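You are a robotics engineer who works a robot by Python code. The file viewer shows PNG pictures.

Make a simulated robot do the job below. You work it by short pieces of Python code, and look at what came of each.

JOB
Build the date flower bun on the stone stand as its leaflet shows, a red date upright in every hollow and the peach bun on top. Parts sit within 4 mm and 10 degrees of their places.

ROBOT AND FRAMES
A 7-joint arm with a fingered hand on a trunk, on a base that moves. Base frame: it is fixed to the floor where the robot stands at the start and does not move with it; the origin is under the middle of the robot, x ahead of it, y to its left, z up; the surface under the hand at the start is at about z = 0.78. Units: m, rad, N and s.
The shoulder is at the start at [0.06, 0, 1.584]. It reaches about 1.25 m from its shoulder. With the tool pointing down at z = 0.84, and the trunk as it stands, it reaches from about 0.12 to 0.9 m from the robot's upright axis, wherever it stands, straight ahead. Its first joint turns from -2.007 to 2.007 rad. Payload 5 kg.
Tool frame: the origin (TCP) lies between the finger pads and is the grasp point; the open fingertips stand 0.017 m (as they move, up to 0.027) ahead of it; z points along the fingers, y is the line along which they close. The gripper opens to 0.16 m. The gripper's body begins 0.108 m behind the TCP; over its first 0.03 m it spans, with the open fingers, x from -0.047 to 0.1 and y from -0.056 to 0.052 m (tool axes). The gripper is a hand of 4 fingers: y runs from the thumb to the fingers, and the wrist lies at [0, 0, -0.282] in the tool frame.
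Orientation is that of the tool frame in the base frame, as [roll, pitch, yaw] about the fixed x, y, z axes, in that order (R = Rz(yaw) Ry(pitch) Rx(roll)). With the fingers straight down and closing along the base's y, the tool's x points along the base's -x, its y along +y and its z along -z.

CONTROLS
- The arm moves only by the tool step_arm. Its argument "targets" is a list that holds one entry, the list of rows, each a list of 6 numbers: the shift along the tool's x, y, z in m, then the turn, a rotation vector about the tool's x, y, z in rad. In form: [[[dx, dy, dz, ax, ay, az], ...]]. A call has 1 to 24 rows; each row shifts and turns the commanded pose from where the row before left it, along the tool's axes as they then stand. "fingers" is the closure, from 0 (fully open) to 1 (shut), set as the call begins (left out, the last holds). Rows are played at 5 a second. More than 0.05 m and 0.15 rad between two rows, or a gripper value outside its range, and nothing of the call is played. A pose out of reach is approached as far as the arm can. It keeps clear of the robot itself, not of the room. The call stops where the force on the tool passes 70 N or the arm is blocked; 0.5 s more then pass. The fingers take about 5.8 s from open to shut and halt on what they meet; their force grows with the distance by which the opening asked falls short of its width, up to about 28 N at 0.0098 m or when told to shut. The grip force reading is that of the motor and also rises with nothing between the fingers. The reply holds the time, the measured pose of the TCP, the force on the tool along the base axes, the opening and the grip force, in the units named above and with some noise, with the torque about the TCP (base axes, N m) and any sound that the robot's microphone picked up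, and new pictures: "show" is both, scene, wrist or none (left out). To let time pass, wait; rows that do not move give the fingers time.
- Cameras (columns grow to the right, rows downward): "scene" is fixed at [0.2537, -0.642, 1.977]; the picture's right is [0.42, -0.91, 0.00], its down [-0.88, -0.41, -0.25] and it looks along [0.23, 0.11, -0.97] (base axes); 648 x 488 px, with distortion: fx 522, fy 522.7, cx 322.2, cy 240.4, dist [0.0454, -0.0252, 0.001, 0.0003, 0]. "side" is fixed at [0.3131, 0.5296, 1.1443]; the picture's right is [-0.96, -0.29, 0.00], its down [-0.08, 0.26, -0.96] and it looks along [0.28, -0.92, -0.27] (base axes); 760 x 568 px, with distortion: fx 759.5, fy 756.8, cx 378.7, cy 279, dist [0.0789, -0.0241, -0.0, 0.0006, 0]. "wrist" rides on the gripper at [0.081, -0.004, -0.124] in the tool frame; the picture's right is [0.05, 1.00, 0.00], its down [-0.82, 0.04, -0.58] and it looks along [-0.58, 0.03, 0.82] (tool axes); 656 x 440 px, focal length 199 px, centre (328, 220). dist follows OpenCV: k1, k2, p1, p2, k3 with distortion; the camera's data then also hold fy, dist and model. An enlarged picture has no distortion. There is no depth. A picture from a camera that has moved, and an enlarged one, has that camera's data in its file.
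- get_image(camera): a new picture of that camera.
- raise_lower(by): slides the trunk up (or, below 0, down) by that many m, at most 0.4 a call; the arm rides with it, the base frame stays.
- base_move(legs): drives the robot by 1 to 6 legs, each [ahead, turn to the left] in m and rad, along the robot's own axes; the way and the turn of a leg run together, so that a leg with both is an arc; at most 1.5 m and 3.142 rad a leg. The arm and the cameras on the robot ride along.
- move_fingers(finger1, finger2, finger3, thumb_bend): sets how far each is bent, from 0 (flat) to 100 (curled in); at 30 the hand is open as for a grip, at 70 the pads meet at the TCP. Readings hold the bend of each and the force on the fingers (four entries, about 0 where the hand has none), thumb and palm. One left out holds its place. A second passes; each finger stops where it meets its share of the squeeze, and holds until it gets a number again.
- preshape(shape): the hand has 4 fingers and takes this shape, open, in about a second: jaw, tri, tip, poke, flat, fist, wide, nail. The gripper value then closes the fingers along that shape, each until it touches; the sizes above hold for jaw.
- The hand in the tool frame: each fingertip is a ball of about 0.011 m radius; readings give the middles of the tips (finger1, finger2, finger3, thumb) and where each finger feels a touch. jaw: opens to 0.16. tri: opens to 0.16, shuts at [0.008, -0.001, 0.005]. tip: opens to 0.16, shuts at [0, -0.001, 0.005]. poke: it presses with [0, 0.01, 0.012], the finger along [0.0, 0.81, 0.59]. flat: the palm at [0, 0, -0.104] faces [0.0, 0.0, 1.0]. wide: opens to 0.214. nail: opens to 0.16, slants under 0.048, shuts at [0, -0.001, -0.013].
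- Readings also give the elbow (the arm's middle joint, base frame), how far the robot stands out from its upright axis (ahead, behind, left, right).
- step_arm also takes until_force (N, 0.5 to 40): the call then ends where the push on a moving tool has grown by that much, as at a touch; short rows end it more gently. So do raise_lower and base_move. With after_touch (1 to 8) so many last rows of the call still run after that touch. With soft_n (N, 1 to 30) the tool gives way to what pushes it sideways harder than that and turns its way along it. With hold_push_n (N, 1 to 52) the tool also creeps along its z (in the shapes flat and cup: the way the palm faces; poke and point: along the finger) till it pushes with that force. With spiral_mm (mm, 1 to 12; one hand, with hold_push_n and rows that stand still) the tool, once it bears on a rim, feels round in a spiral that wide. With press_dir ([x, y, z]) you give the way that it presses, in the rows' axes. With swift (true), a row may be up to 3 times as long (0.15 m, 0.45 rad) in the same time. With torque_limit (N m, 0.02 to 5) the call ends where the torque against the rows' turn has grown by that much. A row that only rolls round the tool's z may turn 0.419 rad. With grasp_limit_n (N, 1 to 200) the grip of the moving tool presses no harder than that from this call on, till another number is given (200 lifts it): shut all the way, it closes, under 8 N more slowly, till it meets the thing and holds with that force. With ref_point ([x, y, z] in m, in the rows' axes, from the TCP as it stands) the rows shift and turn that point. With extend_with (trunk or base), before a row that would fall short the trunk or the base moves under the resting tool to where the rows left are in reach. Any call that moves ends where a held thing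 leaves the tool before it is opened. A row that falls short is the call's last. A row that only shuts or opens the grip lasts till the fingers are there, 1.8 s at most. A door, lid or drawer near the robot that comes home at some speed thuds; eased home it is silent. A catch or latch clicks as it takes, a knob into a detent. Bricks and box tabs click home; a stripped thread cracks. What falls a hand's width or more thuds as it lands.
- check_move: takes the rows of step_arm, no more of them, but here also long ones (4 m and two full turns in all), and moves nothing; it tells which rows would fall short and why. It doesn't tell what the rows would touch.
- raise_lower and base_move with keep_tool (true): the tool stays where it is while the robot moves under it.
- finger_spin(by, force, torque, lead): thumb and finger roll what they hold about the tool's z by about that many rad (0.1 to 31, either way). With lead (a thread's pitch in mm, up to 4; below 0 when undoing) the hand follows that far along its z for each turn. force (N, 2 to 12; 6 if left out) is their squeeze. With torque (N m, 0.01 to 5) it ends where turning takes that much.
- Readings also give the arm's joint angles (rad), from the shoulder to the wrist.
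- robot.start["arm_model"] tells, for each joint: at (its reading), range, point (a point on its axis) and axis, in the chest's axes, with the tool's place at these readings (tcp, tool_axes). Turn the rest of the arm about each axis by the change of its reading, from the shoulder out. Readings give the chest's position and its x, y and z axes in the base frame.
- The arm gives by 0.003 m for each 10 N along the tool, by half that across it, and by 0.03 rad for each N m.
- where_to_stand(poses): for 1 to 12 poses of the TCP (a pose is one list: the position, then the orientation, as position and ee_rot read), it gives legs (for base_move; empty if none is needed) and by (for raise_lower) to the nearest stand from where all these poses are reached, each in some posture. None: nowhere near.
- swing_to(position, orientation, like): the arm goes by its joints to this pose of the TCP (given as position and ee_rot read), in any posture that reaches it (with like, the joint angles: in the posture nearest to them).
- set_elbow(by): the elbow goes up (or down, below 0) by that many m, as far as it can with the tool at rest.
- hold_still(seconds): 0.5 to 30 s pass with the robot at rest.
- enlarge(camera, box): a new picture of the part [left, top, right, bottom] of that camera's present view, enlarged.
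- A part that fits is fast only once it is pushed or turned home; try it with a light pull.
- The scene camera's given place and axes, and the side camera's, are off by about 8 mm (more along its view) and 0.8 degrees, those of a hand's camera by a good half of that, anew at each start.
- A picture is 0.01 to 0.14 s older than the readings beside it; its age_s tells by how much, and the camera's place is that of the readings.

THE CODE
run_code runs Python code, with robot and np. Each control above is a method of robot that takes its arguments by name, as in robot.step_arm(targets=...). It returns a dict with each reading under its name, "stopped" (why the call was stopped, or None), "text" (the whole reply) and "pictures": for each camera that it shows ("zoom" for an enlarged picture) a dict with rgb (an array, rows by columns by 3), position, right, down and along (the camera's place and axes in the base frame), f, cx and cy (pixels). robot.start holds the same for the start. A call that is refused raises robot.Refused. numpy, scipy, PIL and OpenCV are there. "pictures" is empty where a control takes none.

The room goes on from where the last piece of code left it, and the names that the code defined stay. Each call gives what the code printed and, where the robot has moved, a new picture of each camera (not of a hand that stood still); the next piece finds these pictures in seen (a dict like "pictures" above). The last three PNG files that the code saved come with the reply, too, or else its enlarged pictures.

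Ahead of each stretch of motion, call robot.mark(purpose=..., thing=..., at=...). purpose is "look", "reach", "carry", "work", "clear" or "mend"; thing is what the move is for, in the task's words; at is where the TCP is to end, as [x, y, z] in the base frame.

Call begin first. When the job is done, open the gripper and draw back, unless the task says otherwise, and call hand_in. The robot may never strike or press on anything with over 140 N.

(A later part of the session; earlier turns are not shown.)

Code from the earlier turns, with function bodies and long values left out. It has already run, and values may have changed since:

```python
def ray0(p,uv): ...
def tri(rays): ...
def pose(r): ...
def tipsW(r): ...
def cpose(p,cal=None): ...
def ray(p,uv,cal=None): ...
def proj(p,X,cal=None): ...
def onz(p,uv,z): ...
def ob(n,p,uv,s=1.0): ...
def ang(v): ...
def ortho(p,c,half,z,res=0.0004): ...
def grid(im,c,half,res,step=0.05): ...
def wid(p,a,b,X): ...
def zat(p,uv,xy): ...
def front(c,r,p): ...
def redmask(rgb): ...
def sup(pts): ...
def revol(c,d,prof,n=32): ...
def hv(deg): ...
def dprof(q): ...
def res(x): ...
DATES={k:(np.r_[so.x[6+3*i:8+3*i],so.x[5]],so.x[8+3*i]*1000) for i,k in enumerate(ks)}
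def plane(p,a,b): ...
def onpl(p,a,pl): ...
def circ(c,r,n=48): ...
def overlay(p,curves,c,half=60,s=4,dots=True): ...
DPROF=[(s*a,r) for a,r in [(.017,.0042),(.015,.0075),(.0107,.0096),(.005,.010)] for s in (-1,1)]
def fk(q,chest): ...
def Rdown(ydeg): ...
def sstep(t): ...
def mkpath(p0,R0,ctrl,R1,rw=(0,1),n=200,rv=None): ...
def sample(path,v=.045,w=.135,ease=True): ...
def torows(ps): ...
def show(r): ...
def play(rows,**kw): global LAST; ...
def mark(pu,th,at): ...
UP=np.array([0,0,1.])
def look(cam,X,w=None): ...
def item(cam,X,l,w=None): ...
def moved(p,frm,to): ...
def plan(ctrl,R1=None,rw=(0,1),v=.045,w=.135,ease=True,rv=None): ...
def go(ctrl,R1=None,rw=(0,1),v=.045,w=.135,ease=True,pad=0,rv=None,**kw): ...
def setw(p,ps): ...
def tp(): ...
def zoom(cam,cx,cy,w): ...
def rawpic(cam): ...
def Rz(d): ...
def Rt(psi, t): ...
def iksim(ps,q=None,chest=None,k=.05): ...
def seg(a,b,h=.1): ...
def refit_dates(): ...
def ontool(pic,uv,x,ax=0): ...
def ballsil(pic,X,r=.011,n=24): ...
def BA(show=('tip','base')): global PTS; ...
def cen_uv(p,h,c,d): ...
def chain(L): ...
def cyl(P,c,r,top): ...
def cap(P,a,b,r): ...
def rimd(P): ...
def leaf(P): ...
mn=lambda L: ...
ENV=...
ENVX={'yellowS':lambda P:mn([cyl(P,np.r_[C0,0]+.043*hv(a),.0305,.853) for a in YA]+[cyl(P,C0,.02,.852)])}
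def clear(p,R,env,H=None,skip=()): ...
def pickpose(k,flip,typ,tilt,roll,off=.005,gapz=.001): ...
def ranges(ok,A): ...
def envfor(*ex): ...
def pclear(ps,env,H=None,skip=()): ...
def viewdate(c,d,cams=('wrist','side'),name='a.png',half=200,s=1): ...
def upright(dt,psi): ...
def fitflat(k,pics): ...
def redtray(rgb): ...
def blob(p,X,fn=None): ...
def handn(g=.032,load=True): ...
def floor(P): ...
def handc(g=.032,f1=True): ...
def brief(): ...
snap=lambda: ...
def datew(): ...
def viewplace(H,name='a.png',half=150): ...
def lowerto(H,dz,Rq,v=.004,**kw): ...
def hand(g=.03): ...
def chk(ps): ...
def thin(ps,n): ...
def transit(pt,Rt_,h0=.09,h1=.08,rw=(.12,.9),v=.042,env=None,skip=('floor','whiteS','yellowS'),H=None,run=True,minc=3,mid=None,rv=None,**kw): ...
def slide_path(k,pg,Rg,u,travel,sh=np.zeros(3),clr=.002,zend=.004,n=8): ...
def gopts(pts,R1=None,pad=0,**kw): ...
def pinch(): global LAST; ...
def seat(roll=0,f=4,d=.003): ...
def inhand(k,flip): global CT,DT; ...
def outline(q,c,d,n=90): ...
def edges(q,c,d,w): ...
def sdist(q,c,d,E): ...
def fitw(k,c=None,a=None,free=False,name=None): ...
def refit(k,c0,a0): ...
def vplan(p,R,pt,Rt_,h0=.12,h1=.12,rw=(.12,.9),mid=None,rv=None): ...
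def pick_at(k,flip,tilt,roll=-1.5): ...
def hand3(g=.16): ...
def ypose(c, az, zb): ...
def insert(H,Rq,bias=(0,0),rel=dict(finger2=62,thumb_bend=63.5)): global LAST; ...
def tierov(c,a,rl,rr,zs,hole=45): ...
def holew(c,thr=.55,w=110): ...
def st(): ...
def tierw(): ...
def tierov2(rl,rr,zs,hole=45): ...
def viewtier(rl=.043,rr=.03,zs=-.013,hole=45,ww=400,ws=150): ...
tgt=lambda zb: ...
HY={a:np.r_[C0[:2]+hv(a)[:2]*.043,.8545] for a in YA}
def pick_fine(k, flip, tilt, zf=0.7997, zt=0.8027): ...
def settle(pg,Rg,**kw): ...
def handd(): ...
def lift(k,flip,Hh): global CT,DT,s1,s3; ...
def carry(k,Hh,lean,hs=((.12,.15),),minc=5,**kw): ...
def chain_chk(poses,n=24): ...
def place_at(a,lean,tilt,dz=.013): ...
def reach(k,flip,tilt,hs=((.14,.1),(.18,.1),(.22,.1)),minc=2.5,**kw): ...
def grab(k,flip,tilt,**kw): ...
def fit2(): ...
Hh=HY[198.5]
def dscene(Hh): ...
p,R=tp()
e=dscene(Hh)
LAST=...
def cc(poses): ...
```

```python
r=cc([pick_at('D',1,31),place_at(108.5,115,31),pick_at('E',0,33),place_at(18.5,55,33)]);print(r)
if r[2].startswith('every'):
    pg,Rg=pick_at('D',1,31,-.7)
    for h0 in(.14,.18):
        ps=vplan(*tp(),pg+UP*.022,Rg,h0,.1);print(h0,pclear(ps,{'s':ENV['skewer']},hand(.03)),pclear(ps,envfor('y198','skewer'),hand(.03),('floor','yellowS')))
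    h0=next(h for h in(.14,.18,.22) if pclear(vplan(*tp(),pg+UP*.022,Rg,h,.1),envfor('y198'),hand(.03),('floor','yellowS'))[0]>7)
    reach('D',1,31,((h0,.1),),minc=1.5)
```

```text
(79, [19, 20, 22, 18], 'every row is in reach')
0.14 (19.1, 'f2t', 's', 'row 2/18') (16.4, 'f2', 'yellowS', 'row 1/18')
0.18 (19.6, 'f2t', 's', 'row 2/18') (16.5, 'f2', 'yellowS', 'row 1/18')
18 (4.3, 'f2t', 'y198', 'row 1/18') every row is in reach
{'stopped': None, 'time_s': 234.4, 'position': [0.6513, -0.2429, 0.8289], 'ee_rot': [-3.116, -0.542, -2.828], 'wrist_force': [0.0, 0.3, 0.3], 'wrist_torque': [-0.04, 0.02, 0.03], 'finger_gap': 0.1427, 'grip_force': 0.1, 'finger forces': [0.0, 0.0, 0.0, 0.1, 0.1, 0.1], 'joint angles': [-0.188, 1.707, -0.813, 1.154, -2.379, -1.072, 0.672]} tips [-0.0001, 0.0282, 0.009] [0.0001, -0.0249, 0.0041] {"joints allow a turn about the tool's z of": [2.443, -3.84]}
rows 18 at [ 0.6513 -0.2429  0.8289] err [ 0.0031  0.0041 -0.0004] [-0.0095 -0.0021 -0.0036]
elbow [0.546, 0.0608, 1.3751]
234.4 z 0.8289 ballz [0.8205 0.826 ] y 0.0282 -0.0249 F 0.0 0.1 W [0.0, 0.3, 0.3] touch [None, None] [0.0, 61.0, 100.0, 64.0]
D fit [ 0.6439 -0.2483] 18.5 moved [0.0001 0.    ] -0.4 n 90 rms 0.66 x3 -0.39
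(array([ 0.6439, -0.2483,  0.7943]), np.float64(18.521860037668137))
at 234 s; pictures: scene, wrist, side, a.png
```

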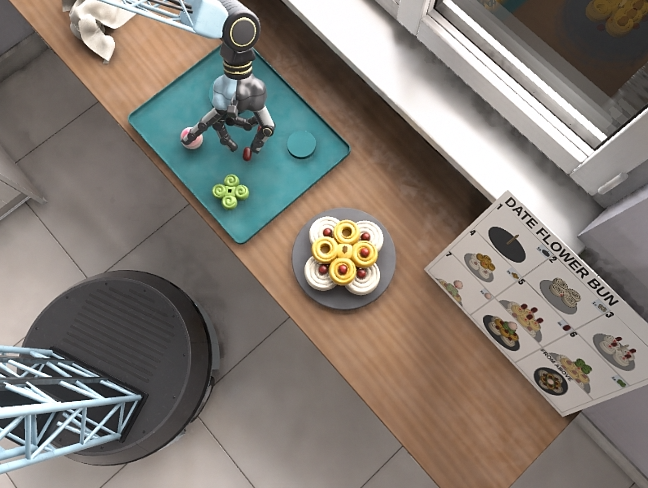

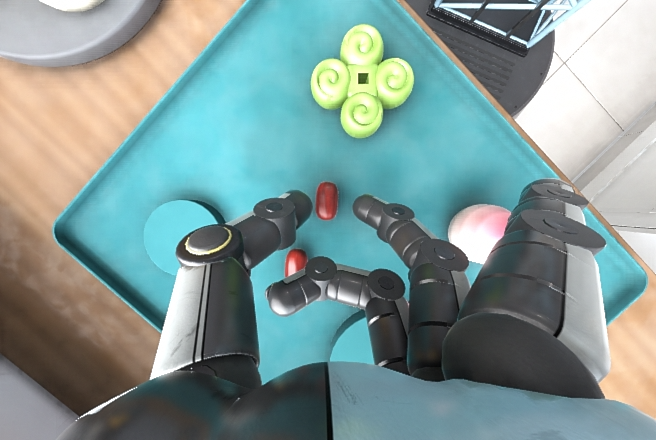

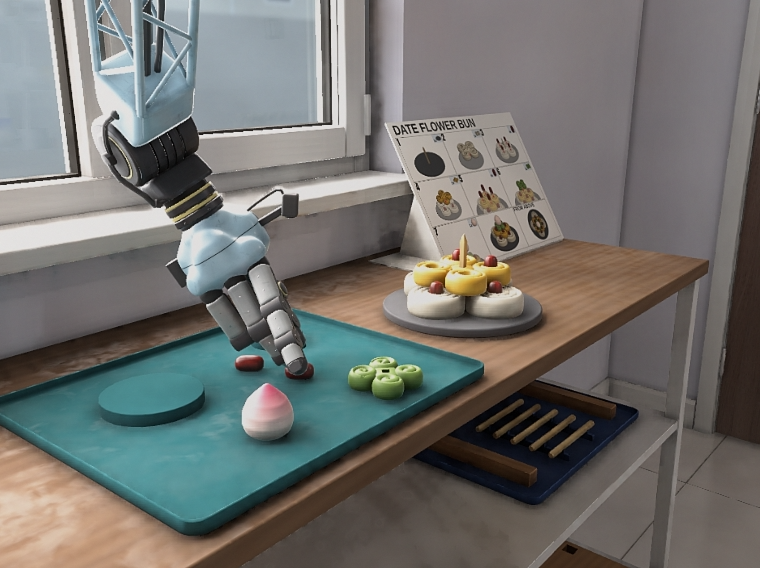

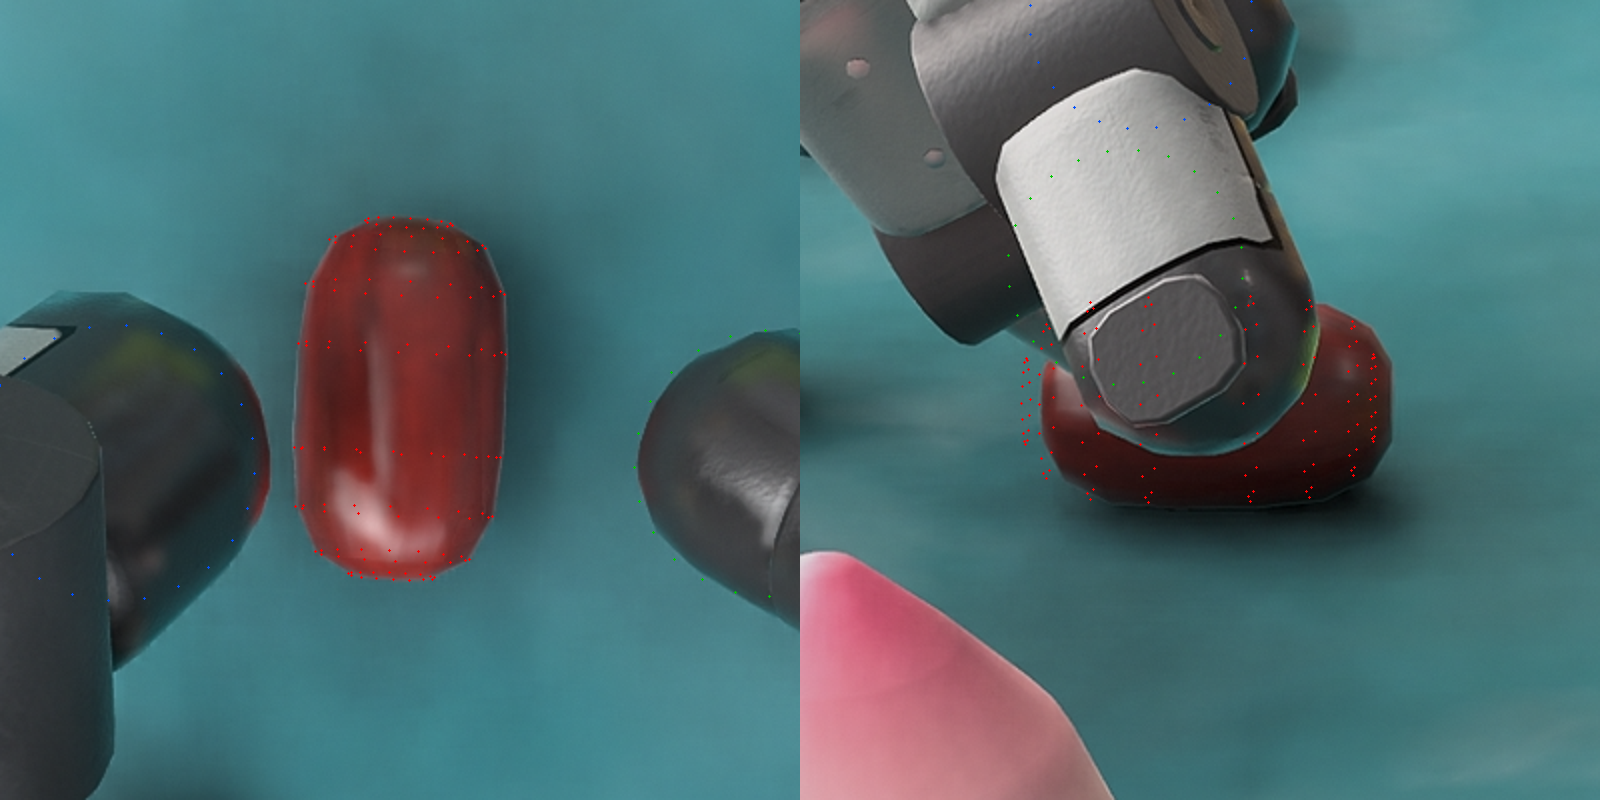

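```python
grab('D',1,31)
```

```text
roll 1.0 [ 0.6499 -0.2471  0.807 ]
every row is in reach (0.00823493704203445, 'f3', 'dE')
{'stopped': None, 'time_s': 236.0, 'position': [0.647, -0.2491, 0.8063], 'ee_rot': [3.119, -0.538, -2.803], 'wrist_force': [0.8, -0.4, -0.2], 'wrist_torque': [0.05, -0.02, -0.02], 'finger_gap': 0.1427, 'grip_force': 0.1, 'finger forces': [0.0, 0.1, 0.0, 0.0, 0.0, 0.0], 'joint angles': [-0.147, 1.74, -0.801, 1.091, -2.374, -1.094, 0.656]} tips [-0.0001, 0.0282, 0.009] [0.0001, -0.0249, 0.0041] {"joints allow a turn about the tool's z of": [2.443, -3.84]}
rows 6 at [ 0.647  -0.2491  0.8063] err [-0.0029 -0.002  -0.0007] [ 0.0028 -0.0022  0.0037]
236.0 z 0.8063 ballz [0.7991 0.8023] y 0.0282 -0.0249 F 0.1 0.0 W [0.8, -0.4, -0.2] touch [None, None] [0.0, 61.0, 100.0, 64.0]
D fit [ 0.6415 -0.2495] 18.7 moved [ 0.0002 -0.0001] 0.2 n 85 rms 1.03 x3 -2.36
[-0.0016  0.0011  0.013 ]
237.3 z 0.8064 ballz [0.7993 0.8029] y 0.0264 -0.023 F 0.0 0.0 W [0.06, -0.13, 0.12] touch [None, None] [0.0, 62.0, 100.0, 65.0]
237.8 z 0.8064 ballz [0.7999 0.802 ] y 0.0247 -0.0223 F 0.0 0.0 W [-0.6, -0.03, -0.22] touch [None, None] [0.0, 62.0, 100.0, 65.0]
238.3 z 0.8064 ballz [0.8002 0.8028] y 0.0245 -0.0198 F 0.0 0.0 W [0.45, 0.18, 0.02] touch [None, None] [0.0, 63.0, 100.0, 66.0]
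238.8 z 0.8064 ballz [0.8005 0.8028] y 0.0242 -0.0192 F 0.1 0.0 W [-0.05, -0.04, -0.05] touch [None, None] [0.0, 64.0, 100.0, 66.0]
239.3 z 0.8064 ballz [0.8002 0.803 ] y 0.0218 -0.0181 F 0.3 0.3 W [0.49, 0.18, 0.4] touch [None, ([-0.0036, -0.0071, 0.008], np.float64(0.7975))] [0.0, 64.0, 100.0, 67.0]
239.8 z 0.8065 ballz [0.8003 0.8029] y 0.0218 -0.0169 F 0.6 1.1 W [-0.02, -0.3, 0.53] touch [([-0.0008, 0.0123, 0.0103], np.float64(0.7975)), ([-0.0023, -0.0056, 0.0082], np.float64(0.7982))] [0.0, 64.0, 100.0, 68.0]
D fit [ 0.6411 -0.2484] 19.4 moved [-0.0004  0.001 ] 0.6 n 47 rms 0.69 x3 -2.37
CT [-0.0019  0.0025  0.0137] DT [ 0.8598 -0.0113  0.5106]
at 240 s; pictures: scene, wrist, side, a.png
```

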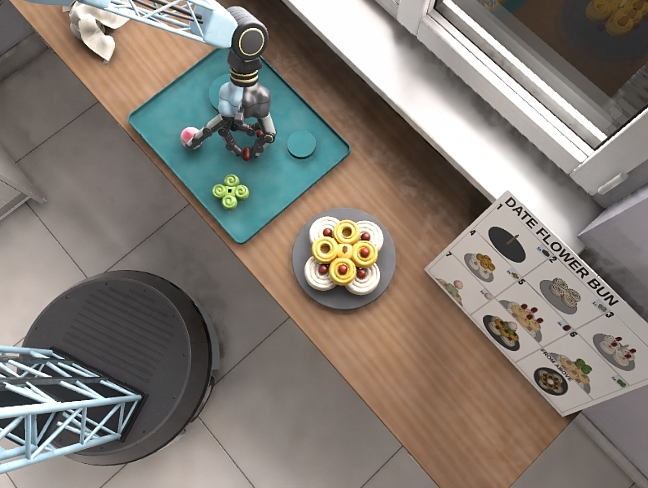

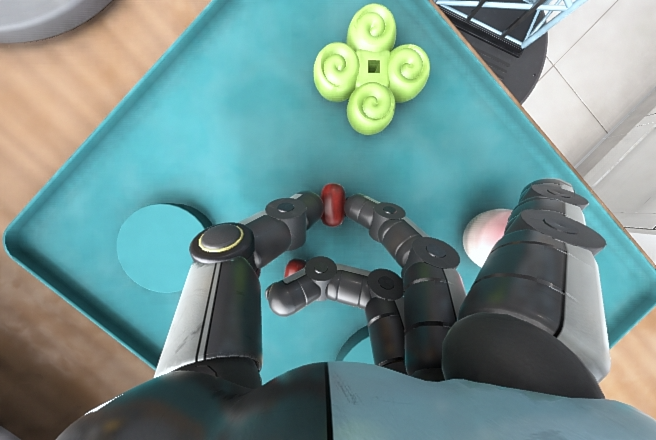

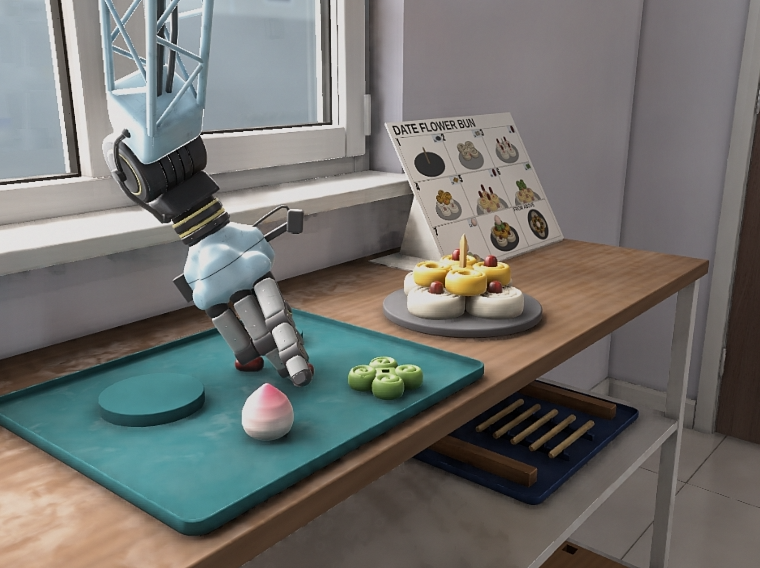

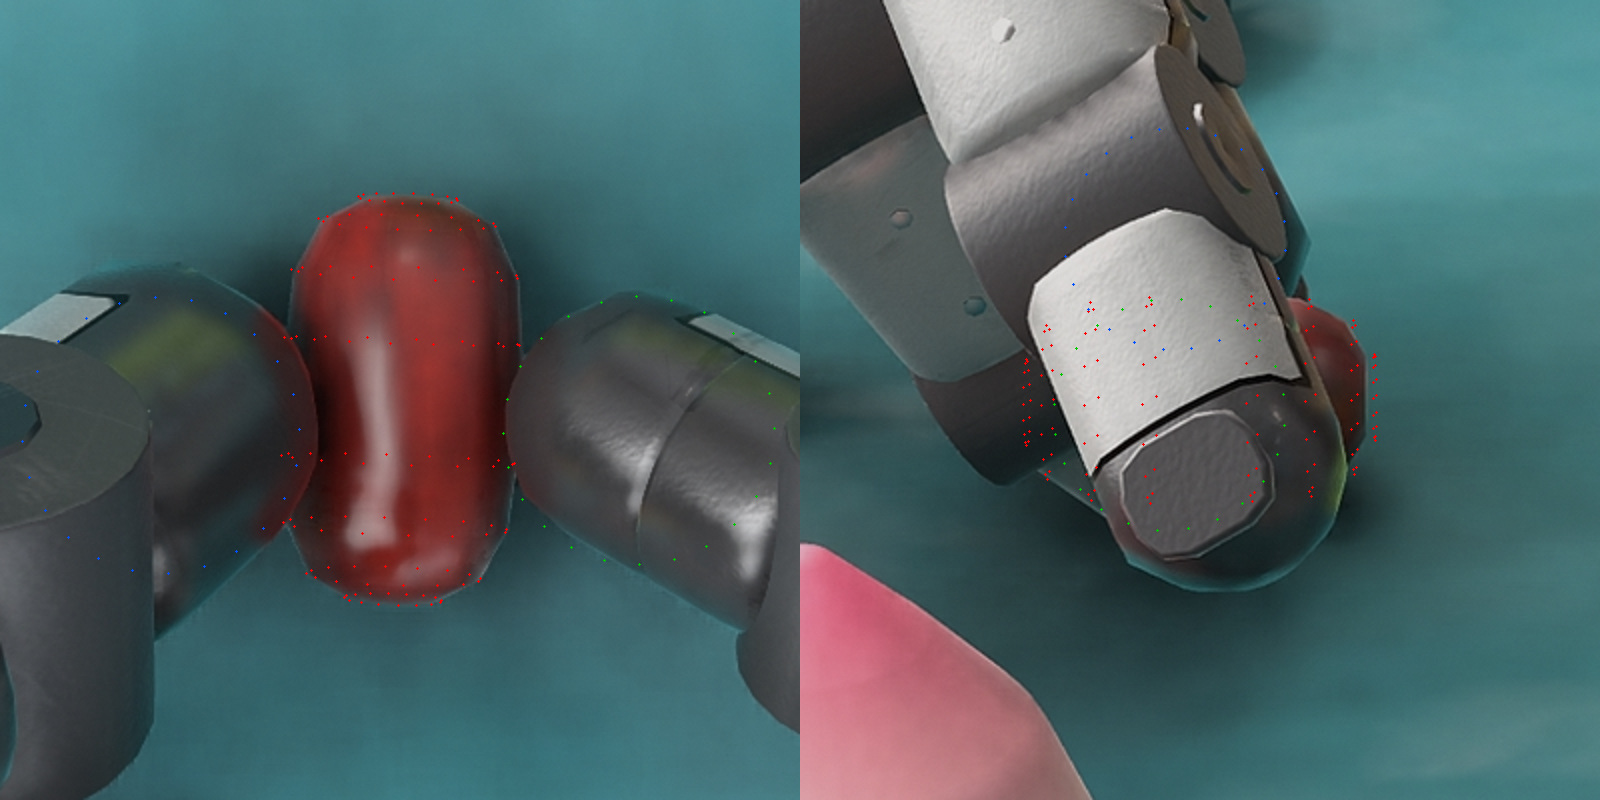

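```python
Hh=HY[108.5]
if lift('D',1,Hh):
    for l in(115,125,135):
        Rq=carry('D',Hh,l,((.12,.12),(.15,.15)))
        if Rq is not None: break
    dscene(Hh)
```

```text
{'stopped': "stopped in row 4: the force on the tool changed by as much as was asked; the commanded pose now lies on the row's line, as far along as the tool got", 'time_s': 241.2, 'position': [0.6479, -0.2477, 0.8069], 'ee_rot': [3.109, -0.539, -2.799], 'wrist_force': [0.4, -0.3, 1.7], 'wrist_torque': [0.0, -0.03, -0.02], 'finger_gap': 0.1332, 'grip_force': 1.3, 'finger forces': [0.1, 1.2, 0.1, 0.0, 2.0, 0.0], 'joint angles': [-0.14, 1.744, -0.801, 1.082, -2.375, -1.101, 0.653]} tips [-0.0001, 0.0218, 0.0077] [0.0004, -0.016, 0.0051] {'touch': [None, [-0.001, 0.0128, 0.0095], None, [-0.0021, -0.0048, 0.0073]], "joints allow a turn about the tool's z of": [2.443, -3.84], 'stopped in row 4': "the force on the tool changed by as much as was asked; the commanded pose now lies on the row's line, as far along as the tool got"}
rows 4 at [ 0.6479 -0.2477  0.8069] err [0.0008 0.0017 0.0034] [-0.0012  0.0029 -0.0011]
241.2 z 0.8069 ballz [0.8009 0.8023] y 0.0218 -0.016 F 1.2 2.0 W [0.4, -0.3, 1.7] touch [([-0.001, 0.0128, 0.0095], np.float64(0.7986)), ([-0.0021, -0.0048, 0.0073], np.float64(0.7994))] [0.0, 64.0, 100.0, 69.0]
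D fit [ 0.6414 -0.246 ] 18.9 moved [-0.0001  0.0035] 0.1 n 48 rms 0.77 x3 -1.8
CT [-0.002   0.0033  0.0142] DT [ 0.8582 -0.0038  0.5134]
{'stopped': None, 'time_s': 242.3, 'position': [0.647, -0.2491, 0.8188], 'ee_rot': [3.109, -0.539, -2.799], 'wrist_force': [0.3, -0.2, -0.9], 'wrist_torque': [0.0, -0.01, 0.01], 'finger_gap': 0.1331, 'grip_force': 1.0, 'finger forces': [0.0, 1.1, 0.0, 0.1, 1.1, 0.0], 'joint angles': [-0.148, 1.721, -0.803, 1.117, -2.374, -1.098, 0.637]} tips [-0.0001, 0.0218, 0.0077] [0.0004, -0.016, 0.0051] {'touch': [None, [-0.0011, 0.0129, 0.0088], None, [-0.0028, -0.0049, 0.0081]], "joints allow a turn about the tool's z of": [2.443, -3.84]}
rows 4 at [ 0.647  -0.2491  0.8188] err [-0.0009 -0.0014 -0.0011] [0. 0. 0.]
242.3 z 0.8188 ballz [0.8128 0.8142] y 0.0218 -0.016 F 1.1 1.1 W [0.3, -0.2, -0.9] touch [([-0.0011, 0.0129, 0.0088], np.float64(0.811)), ([-0.0028, -0.0049, 0.0081], np.float64(0.8103))] [0.0, 64.0, 100.0, 69.0]
n 59 rms 0.86 shift tool [ 0.0002  0.0003 -0.0002] deg 0.06110609021675711
19 (10.7, 'date', 'yellowS', 'row 19/19') every row is in reach
{'stopped': None, 'time_s': 246.9, 'position': [0.4873, -0.5163, 0.8855], 'ee_rot': [3.13, 1.026, 2.002], 'wrist_force': [0.0, -0.1, -0.2], 'wrist_torque': [0.02, 0.0, 0.0], 'finger_gap': 0.1331, 'grip_force': 0.8, 'finger forces': [0.0, 1.1, 0.0, 0.0, 1.2, 0.1], 'joint angles': [-0.154, 1.847, -0.777, 1.916, 0.407, -0.791, -0.309]} tips [-0.0001, 0.0218, 0.0077] [0.0004, -0.016, 0.0051] {'touch': [None, [-0.0007, 0.0132, 0.0102], None, [-0.0016, -0.0047, 0.0079]], "joints allow a turn about the tool's z of": [5.585, -0.175]}
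rows 19 at [ 0.4873 -0.5163  0.8855] err [ 0.0001 -0.0011 -0.0017] [ 0.0065 -0.0006  0.0048]
elbow [0.5311, 0.0421, 1.3057]
246.9 z 0.8855 ballz [0.8817 0.8824] y 0.0218 -0.016 F 1.1 1.2 W [0.0, -0.1, -0.2] touch [([-0.0007, 0.0132, 0.0102], np.float64(0.8809)), ([-0.0016, -0.0047, 0.0079], np.float64(0.8827))] [0.0, 63.0, 100.0, 69.0]
date-hollow [ 0.0001 -0.001   0.0253] tilt [ 0.001  0.007 -1.   ]
seen off [0.0006 0.0008] w 50.0 56.3
at 247 s; pictures: scene, wrist, side, b.png, a.png
```

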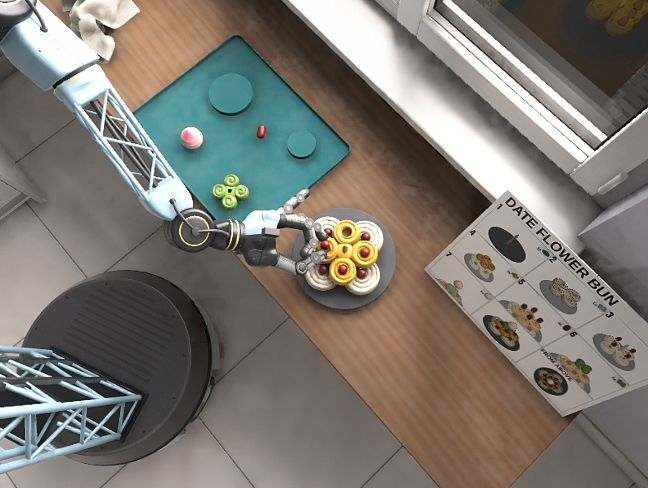

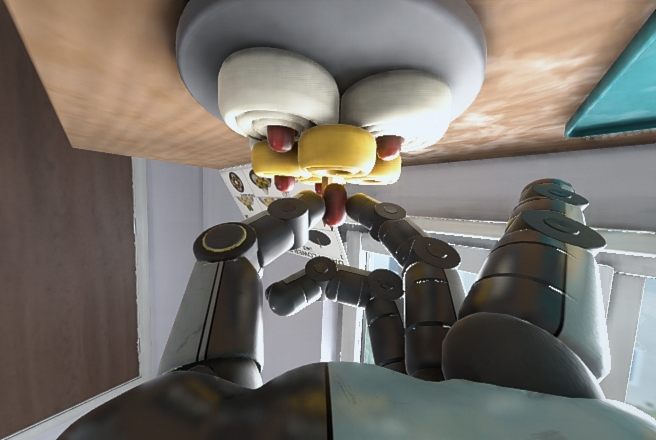

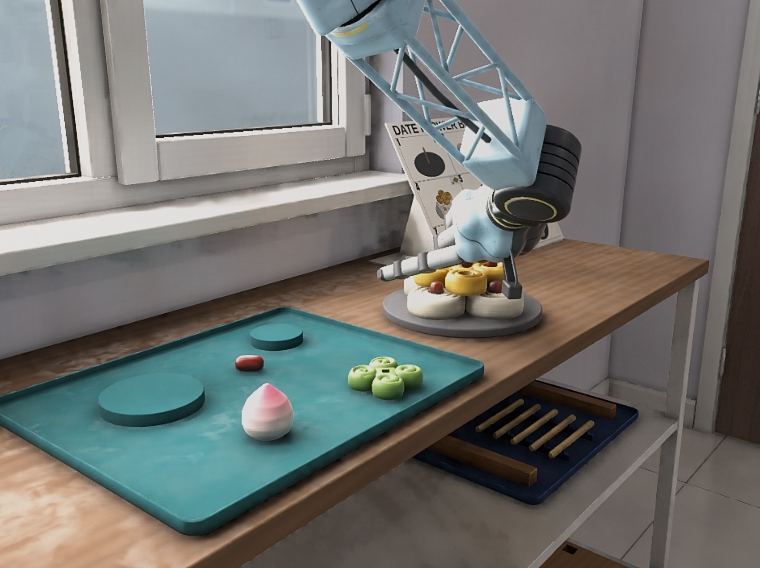

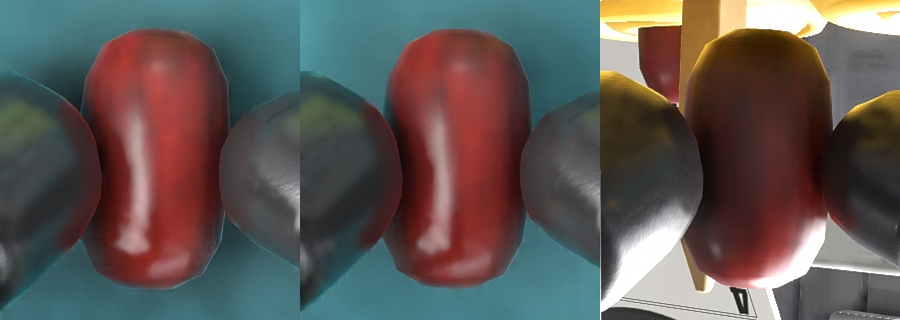

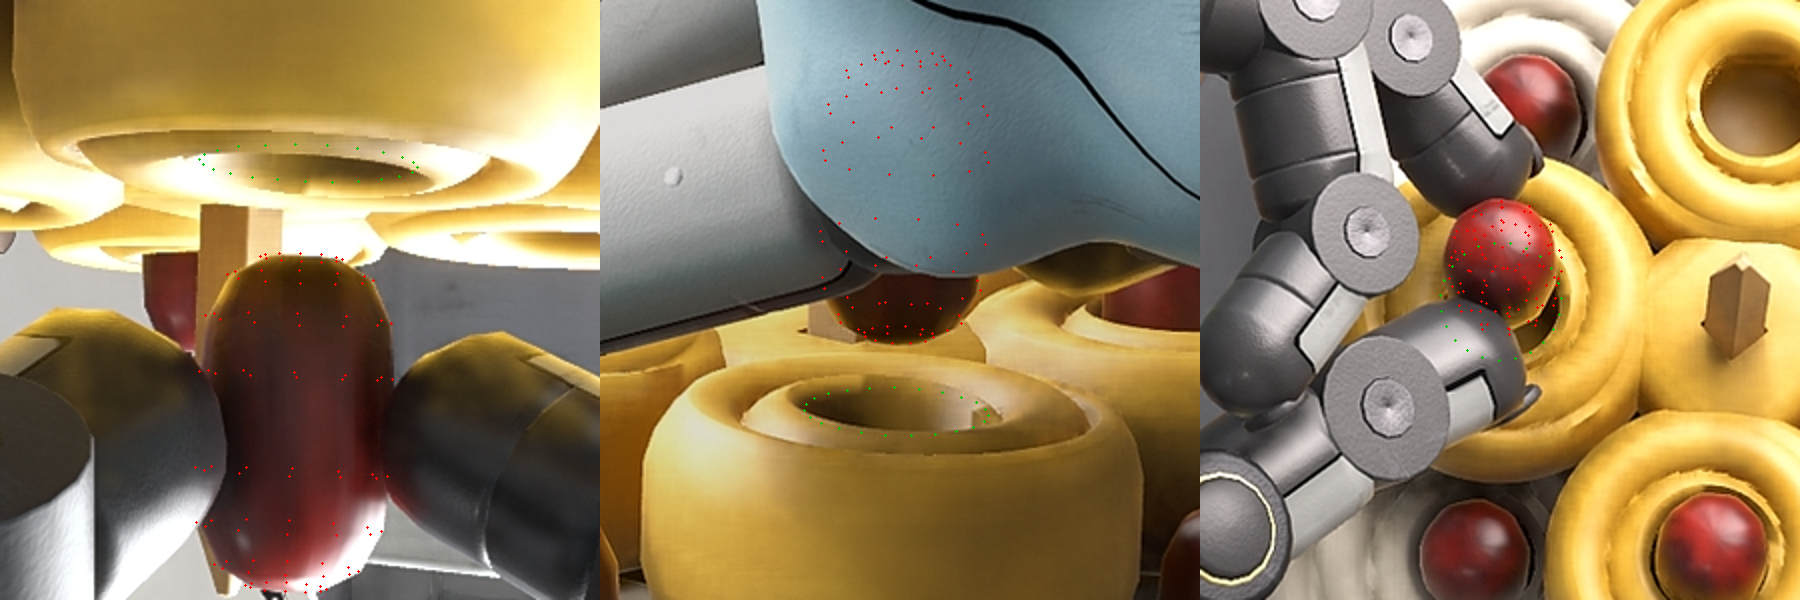

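```python
p,R=tp();dv=hv(25)*.0006-UP*.0112;print(chk([(p,R),(p+dv,R)]))
gopts([p+dv*s for s in(.25,.55,.82,1)]);brief();e=dscene(Hh);viewplace(Hh,'b.png');e=(e+(datew()[0]-Hh)[:2])/2
if np.linalg.norm(e)<.0016 and max(LAST['finger forces'])<1.6:
    mark('clear','red date',tp()[0]+UP*.06)
    LAST=robot.move_fingers(finger2=62.5,thumb_bend=64.5);brief();viewplace(Hh)
```

```text
every row is in reach
{'stopped': None, 'time_s': 248.2, 'position': [0.4888, -0.5167, 0.876], 'ee_rot': [3.13, 1.024, 2.0], 'wrist_force': [1.0, -0.3, 0.7], 'wrist_torque': [-0.02, -0.02, -0.01], 'finger_gap': 0.1331, 'grip_force': 0.8, 'finger forces': [0.0, 1.2, 0.0, 0.0, 1.2, 0.0], 'joint angles': [-0.154, 1.861, -0.773, 1.895, 0.421, -0.78, -0.314]} tips [-0.0001, 0.0218, 0.0077] [0.0004, -0.016, 0.0051] {'touch': [None, [-0.0009, 0.013, 0.0103], None, [-0.0017, -0.0055, 0.0081]], "joints allow a turn about the tool's z of": [5.585, -0.175]}
err [ 0.001  -0.0007  0.0017]
248.2 z 0.876 ballz [0.8722 0.8729] y 0.0218 -0.016 F 1.2 1.2 W [1.0, -0.3, 0.7] touch [([-0.0009, 0.013, 0.0103], np.float64(0.8715)), ([-0.0017, -0.0055, 0.0081], np.float64(0.8732))] [0.0, 63.0, 100.0, 69.0]
seen off [0.0019 0.0011] w 50.0 55.8
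date-hollow [ 0.0016 -0.0014  0.0157] tilt [-0.     0.008 -1.   ]
at 248 s; pictures: scene, wrist, side, b.png
```

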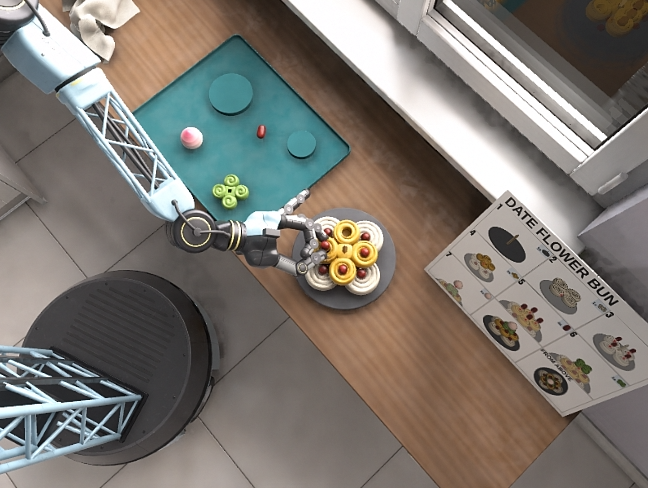

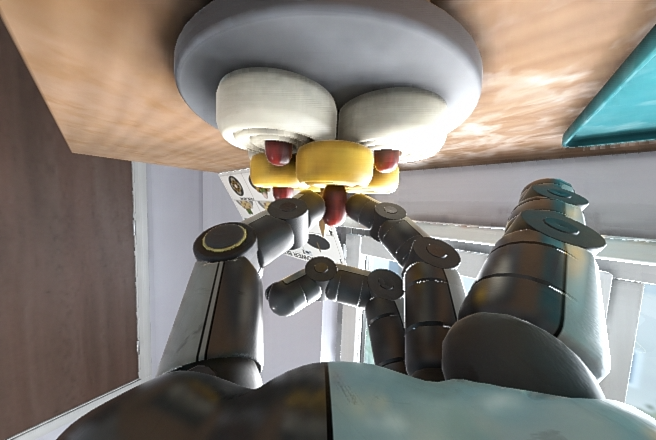

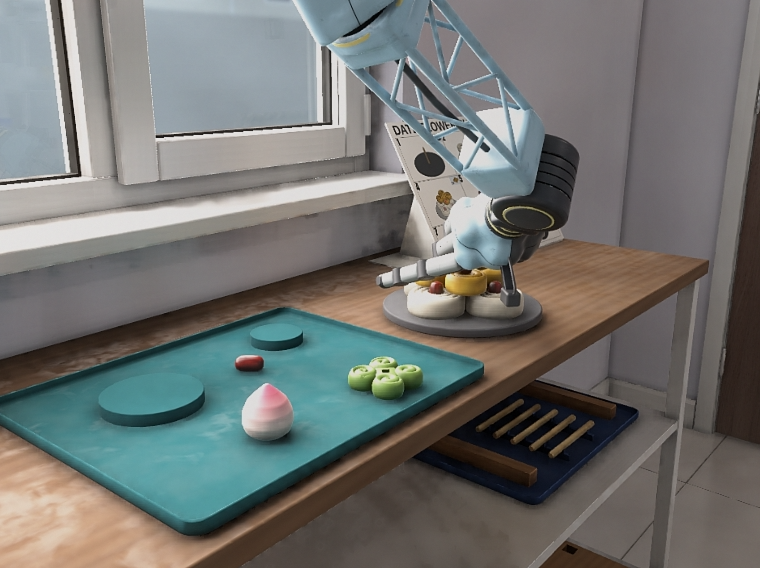

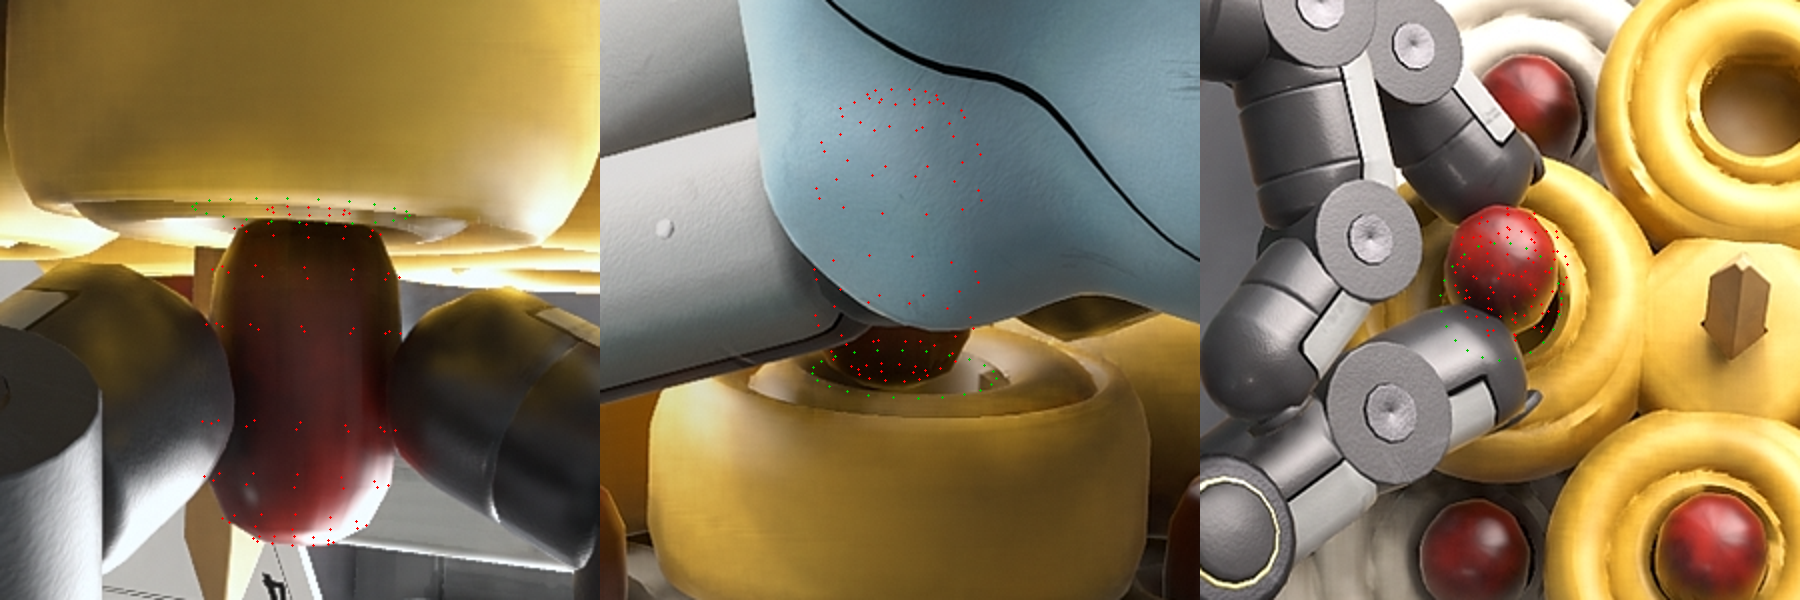

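```python
p,R=tp();gopts([p+[-.001,-.0002,-.0018]]);brief();e=dscene(Hh);viewplace(Hh,'b.png');e=(e+(datew()[0]-Hh)[:2])/2
if np.linalg.norm(e)<.0017 and max(LAST['finger forces'])<1.6:
    mark('clear','red date',tp()[0]+UP*.06)
    LAST=robot.move_fingers(finger2=62.5,thumb_bend=64.5);brief();viewplace(Hh)
```

```text
{'stopped': None, 'time_s': 248.8, 'position': [0.4883, -0.5156, 0.8724], 'ee_rot': [3.13, 1.024, 2.0], 'wrist_force': [-0.1, 0.0, 0.0], 'wrist_torque': [0.0, -0.03, 0.01], 'finger_gap': 0.1331, 'grip_force': 0.8, 'finger forces': [0.0, 1.1, 0.0, 0.1, 1.2, 0.1], 'joint angles': [-0.154, 1.866, -0.77, 1.892, 0.426, -0.782, -0.316]} tips [-0.0001, 0.0218, 0.0077] [0.0004, -0.016, 0.0051] {'touch': [None, [-0.0016, 0.0133, 0.0097], None, [-0.0013, -0.0051, 0.0082]], "joints allow a turn about the tool's z of": [5.585, -0.175]}
err [ 0.0005  0.0013 -0.0018]
248.8 z 0.8724 ballz [0.8686 0.8693] y 0.0218 -0.016 F 1.1 1.2 W [-0.1, 0.0, 0.0] touch [([-0.0016, 0.0133, 0.0097], np.float64(0.8688)), ([-0.0013, -0.0051, 0.0082], np.float64(0.8692))] [0.0, 63.0, 100.0, 69.0]
seen off [0.0007 0.002 ] w 49.0 55.6
date-hollow [ 0.0011 -0.0003  0.0121] tilt [-0.     0.008 -1.   ]
250.1 z 0.8725 ballz [0.868  0.8703] y 0.0242 -0.0187 F 0.0 0.1 W [-0.06, -0.3, 0.19] touch [None, None] [0.0, 62.0, 100.0, 68.0]
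date-hollow [ 0.001  -0.0002  0.0122] tilt [-0.     0.008 -1.   ]
at 250 s; pictures: scene, wrist, side, b.png, a.png
```

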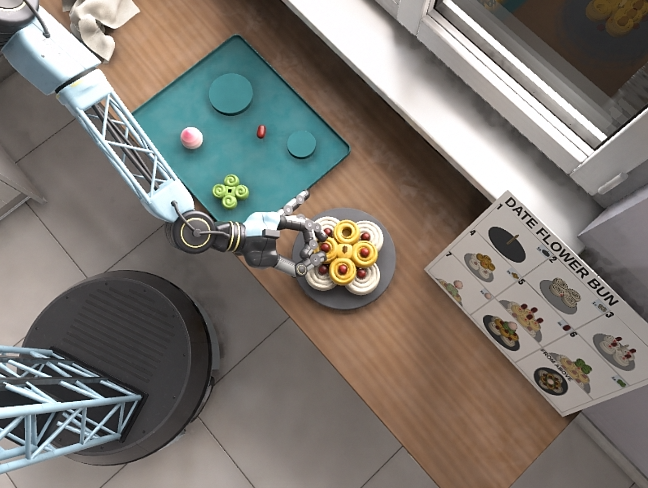

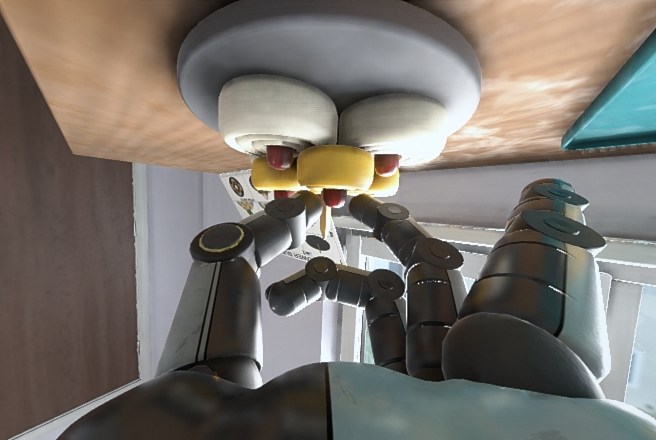

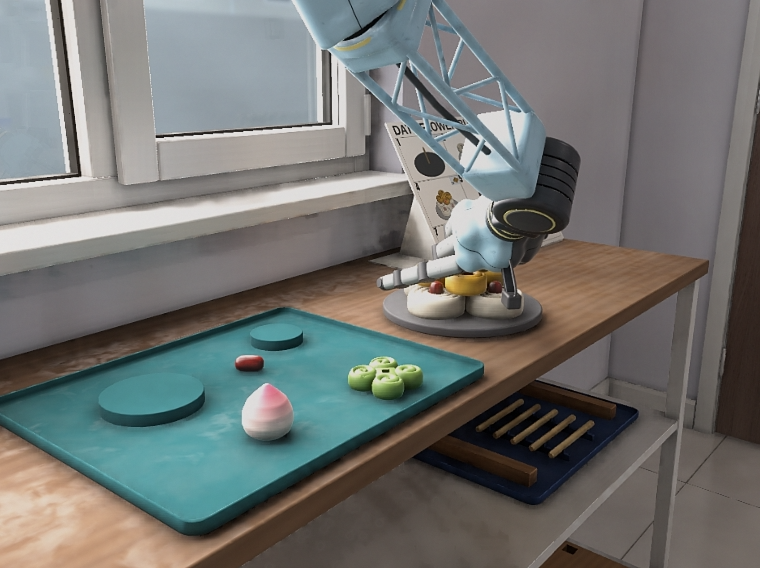

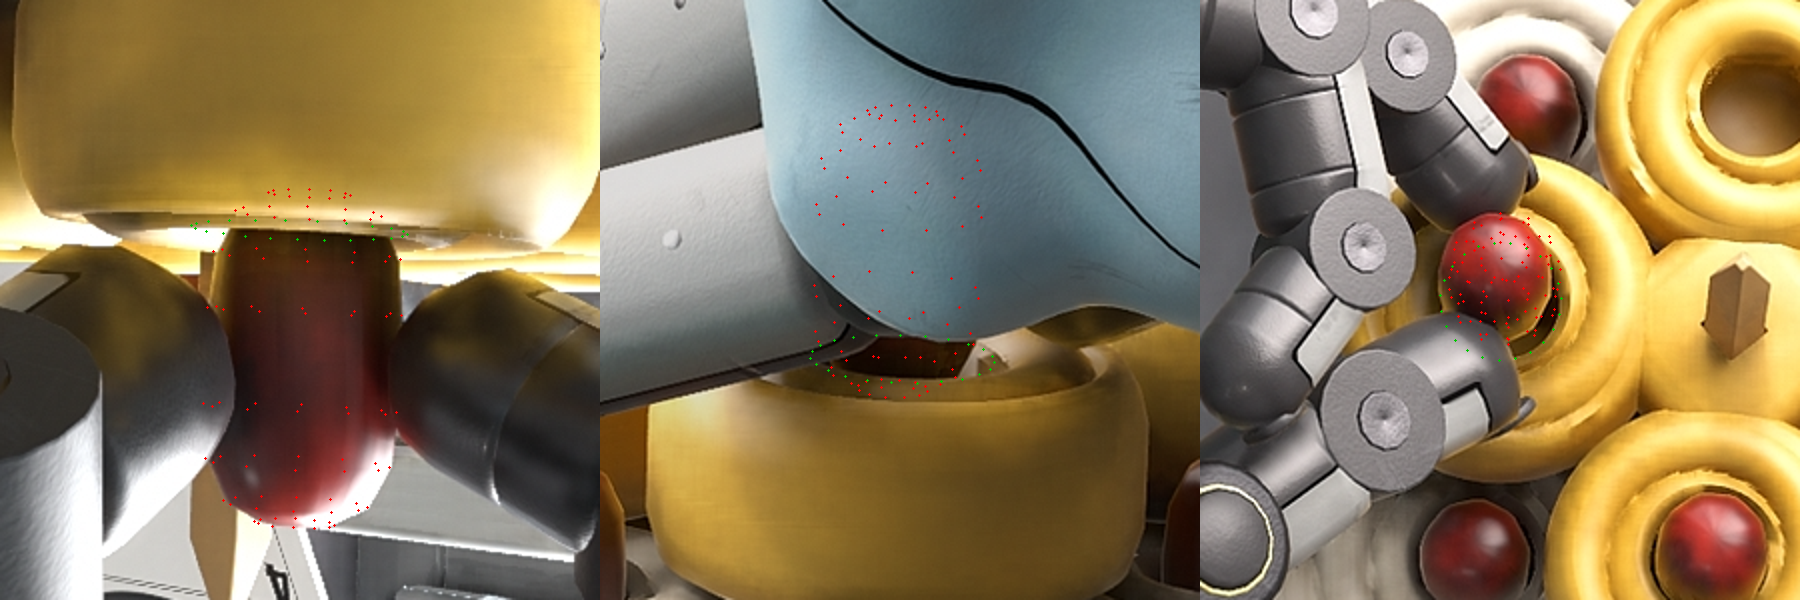

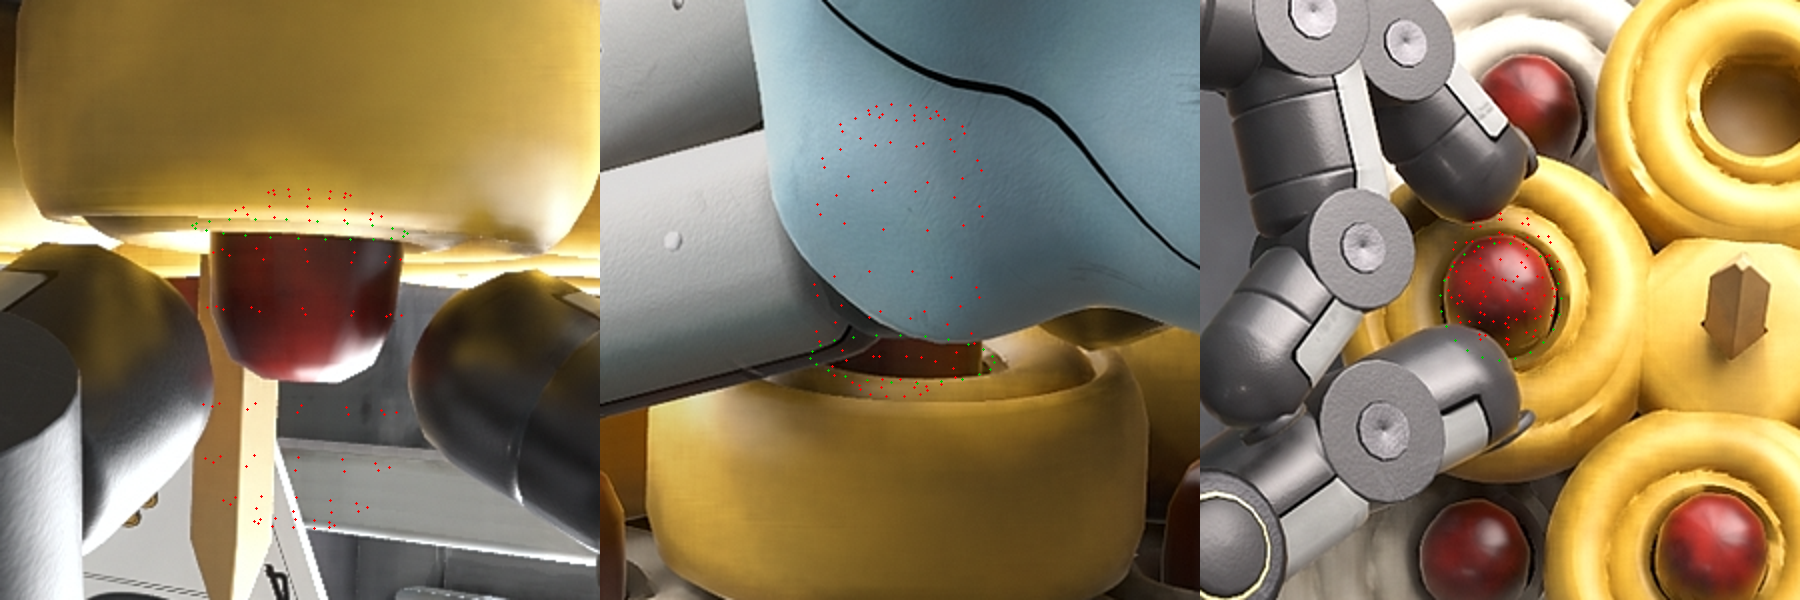

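```python
DATES.pop('D');ENV.pop('dD');ENV['y108']=ENVX['y108']
for l in(45,55,65): print(l,cc([pick_at('E',0,33),place_at(18.5,l,33)]),clear(*place_at(18.5,l,33),ENV,hand(.028),('yellowS',)))
r=cc([pick_at('E',0,33),place_at(18.5,55,33)])
pg,Rg=pick_at('E',0,33,-.7)
h0=next(h for h in(.12,.16,.2) if pclear(vplan(*tp(),pg+UP*.022,Rg,h,.1),envfor('y108'),hand(.03),('floor','yellowS'))[0]>7);print(h0)
if r[2].startswith('every'): reach('E',0,33,((h0,.1),),minc=1.5)
```

```text
45 (40, [22, 18], 'every row is in reach') (0.017058282166029472, 'tht', 'y108')
55 (40, [22, 18], 'every row is in reach') (0.013290084049315948, 'tht', 'y108')
65 (41, [22, 19], 'every row is in reach') (0.008771641943119305, 'tht', 'y108')
0.12
20 (4.6, 'f2t', 'y108', 'row 1/20') every row is in reach
{'stopped': None, 'time_s': 254.6, 'position': [0.7036, -0.2548, 0.8272], 'ee_rot': [-3.129, -0.575, 0.263], 'wrist_force': [-0.3, -0.6, -0.6], 'wrist_torque': [0.03, 0.04, -0.01], 'finger_gap': 0.1423, 'grip_force': 0.1, 'finger forces': [0.0, 0.0, 0.0, 0.1, 0.0, 0.0], 'joint angles': [0.988, 1.506, 0.522, 1.677, -0.124, -0.211, 0.429]} tips [-0.0002, 0.0299, 0.0095] [0.0, -0.0252, 0.0037] {"joints allow a turn about the tool's z of": [2.793, -5.585]}
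rows 20 at [ 0.7036 -0.2548  0.8272] err [ 0.0006 -0.0005 -0.002 ] [-0.0018  0.0005  0.0033]
elbow [0.3551, -0.405, 1.4623]
254.6 z 0.8272 ballz [0.8188 0.8244] y 0.0299 -0.0252 F 0.0 0.0 W [-0.3, -0.6, -0.6] touch [None, None] [0.0, 60.0, 100.0, 64.0]
E fit [ 0.7103 -0.253 ] 16.6 moved [-0.0003 -0.    ] 1.4 n 87 rms 0.77 x3 -1.42
(array([ 0.7103, -0.253 ,  0.7943]), np.float64(16.642441670282313))
at 255 s; pictures: scene, wrist, side, a.png
```

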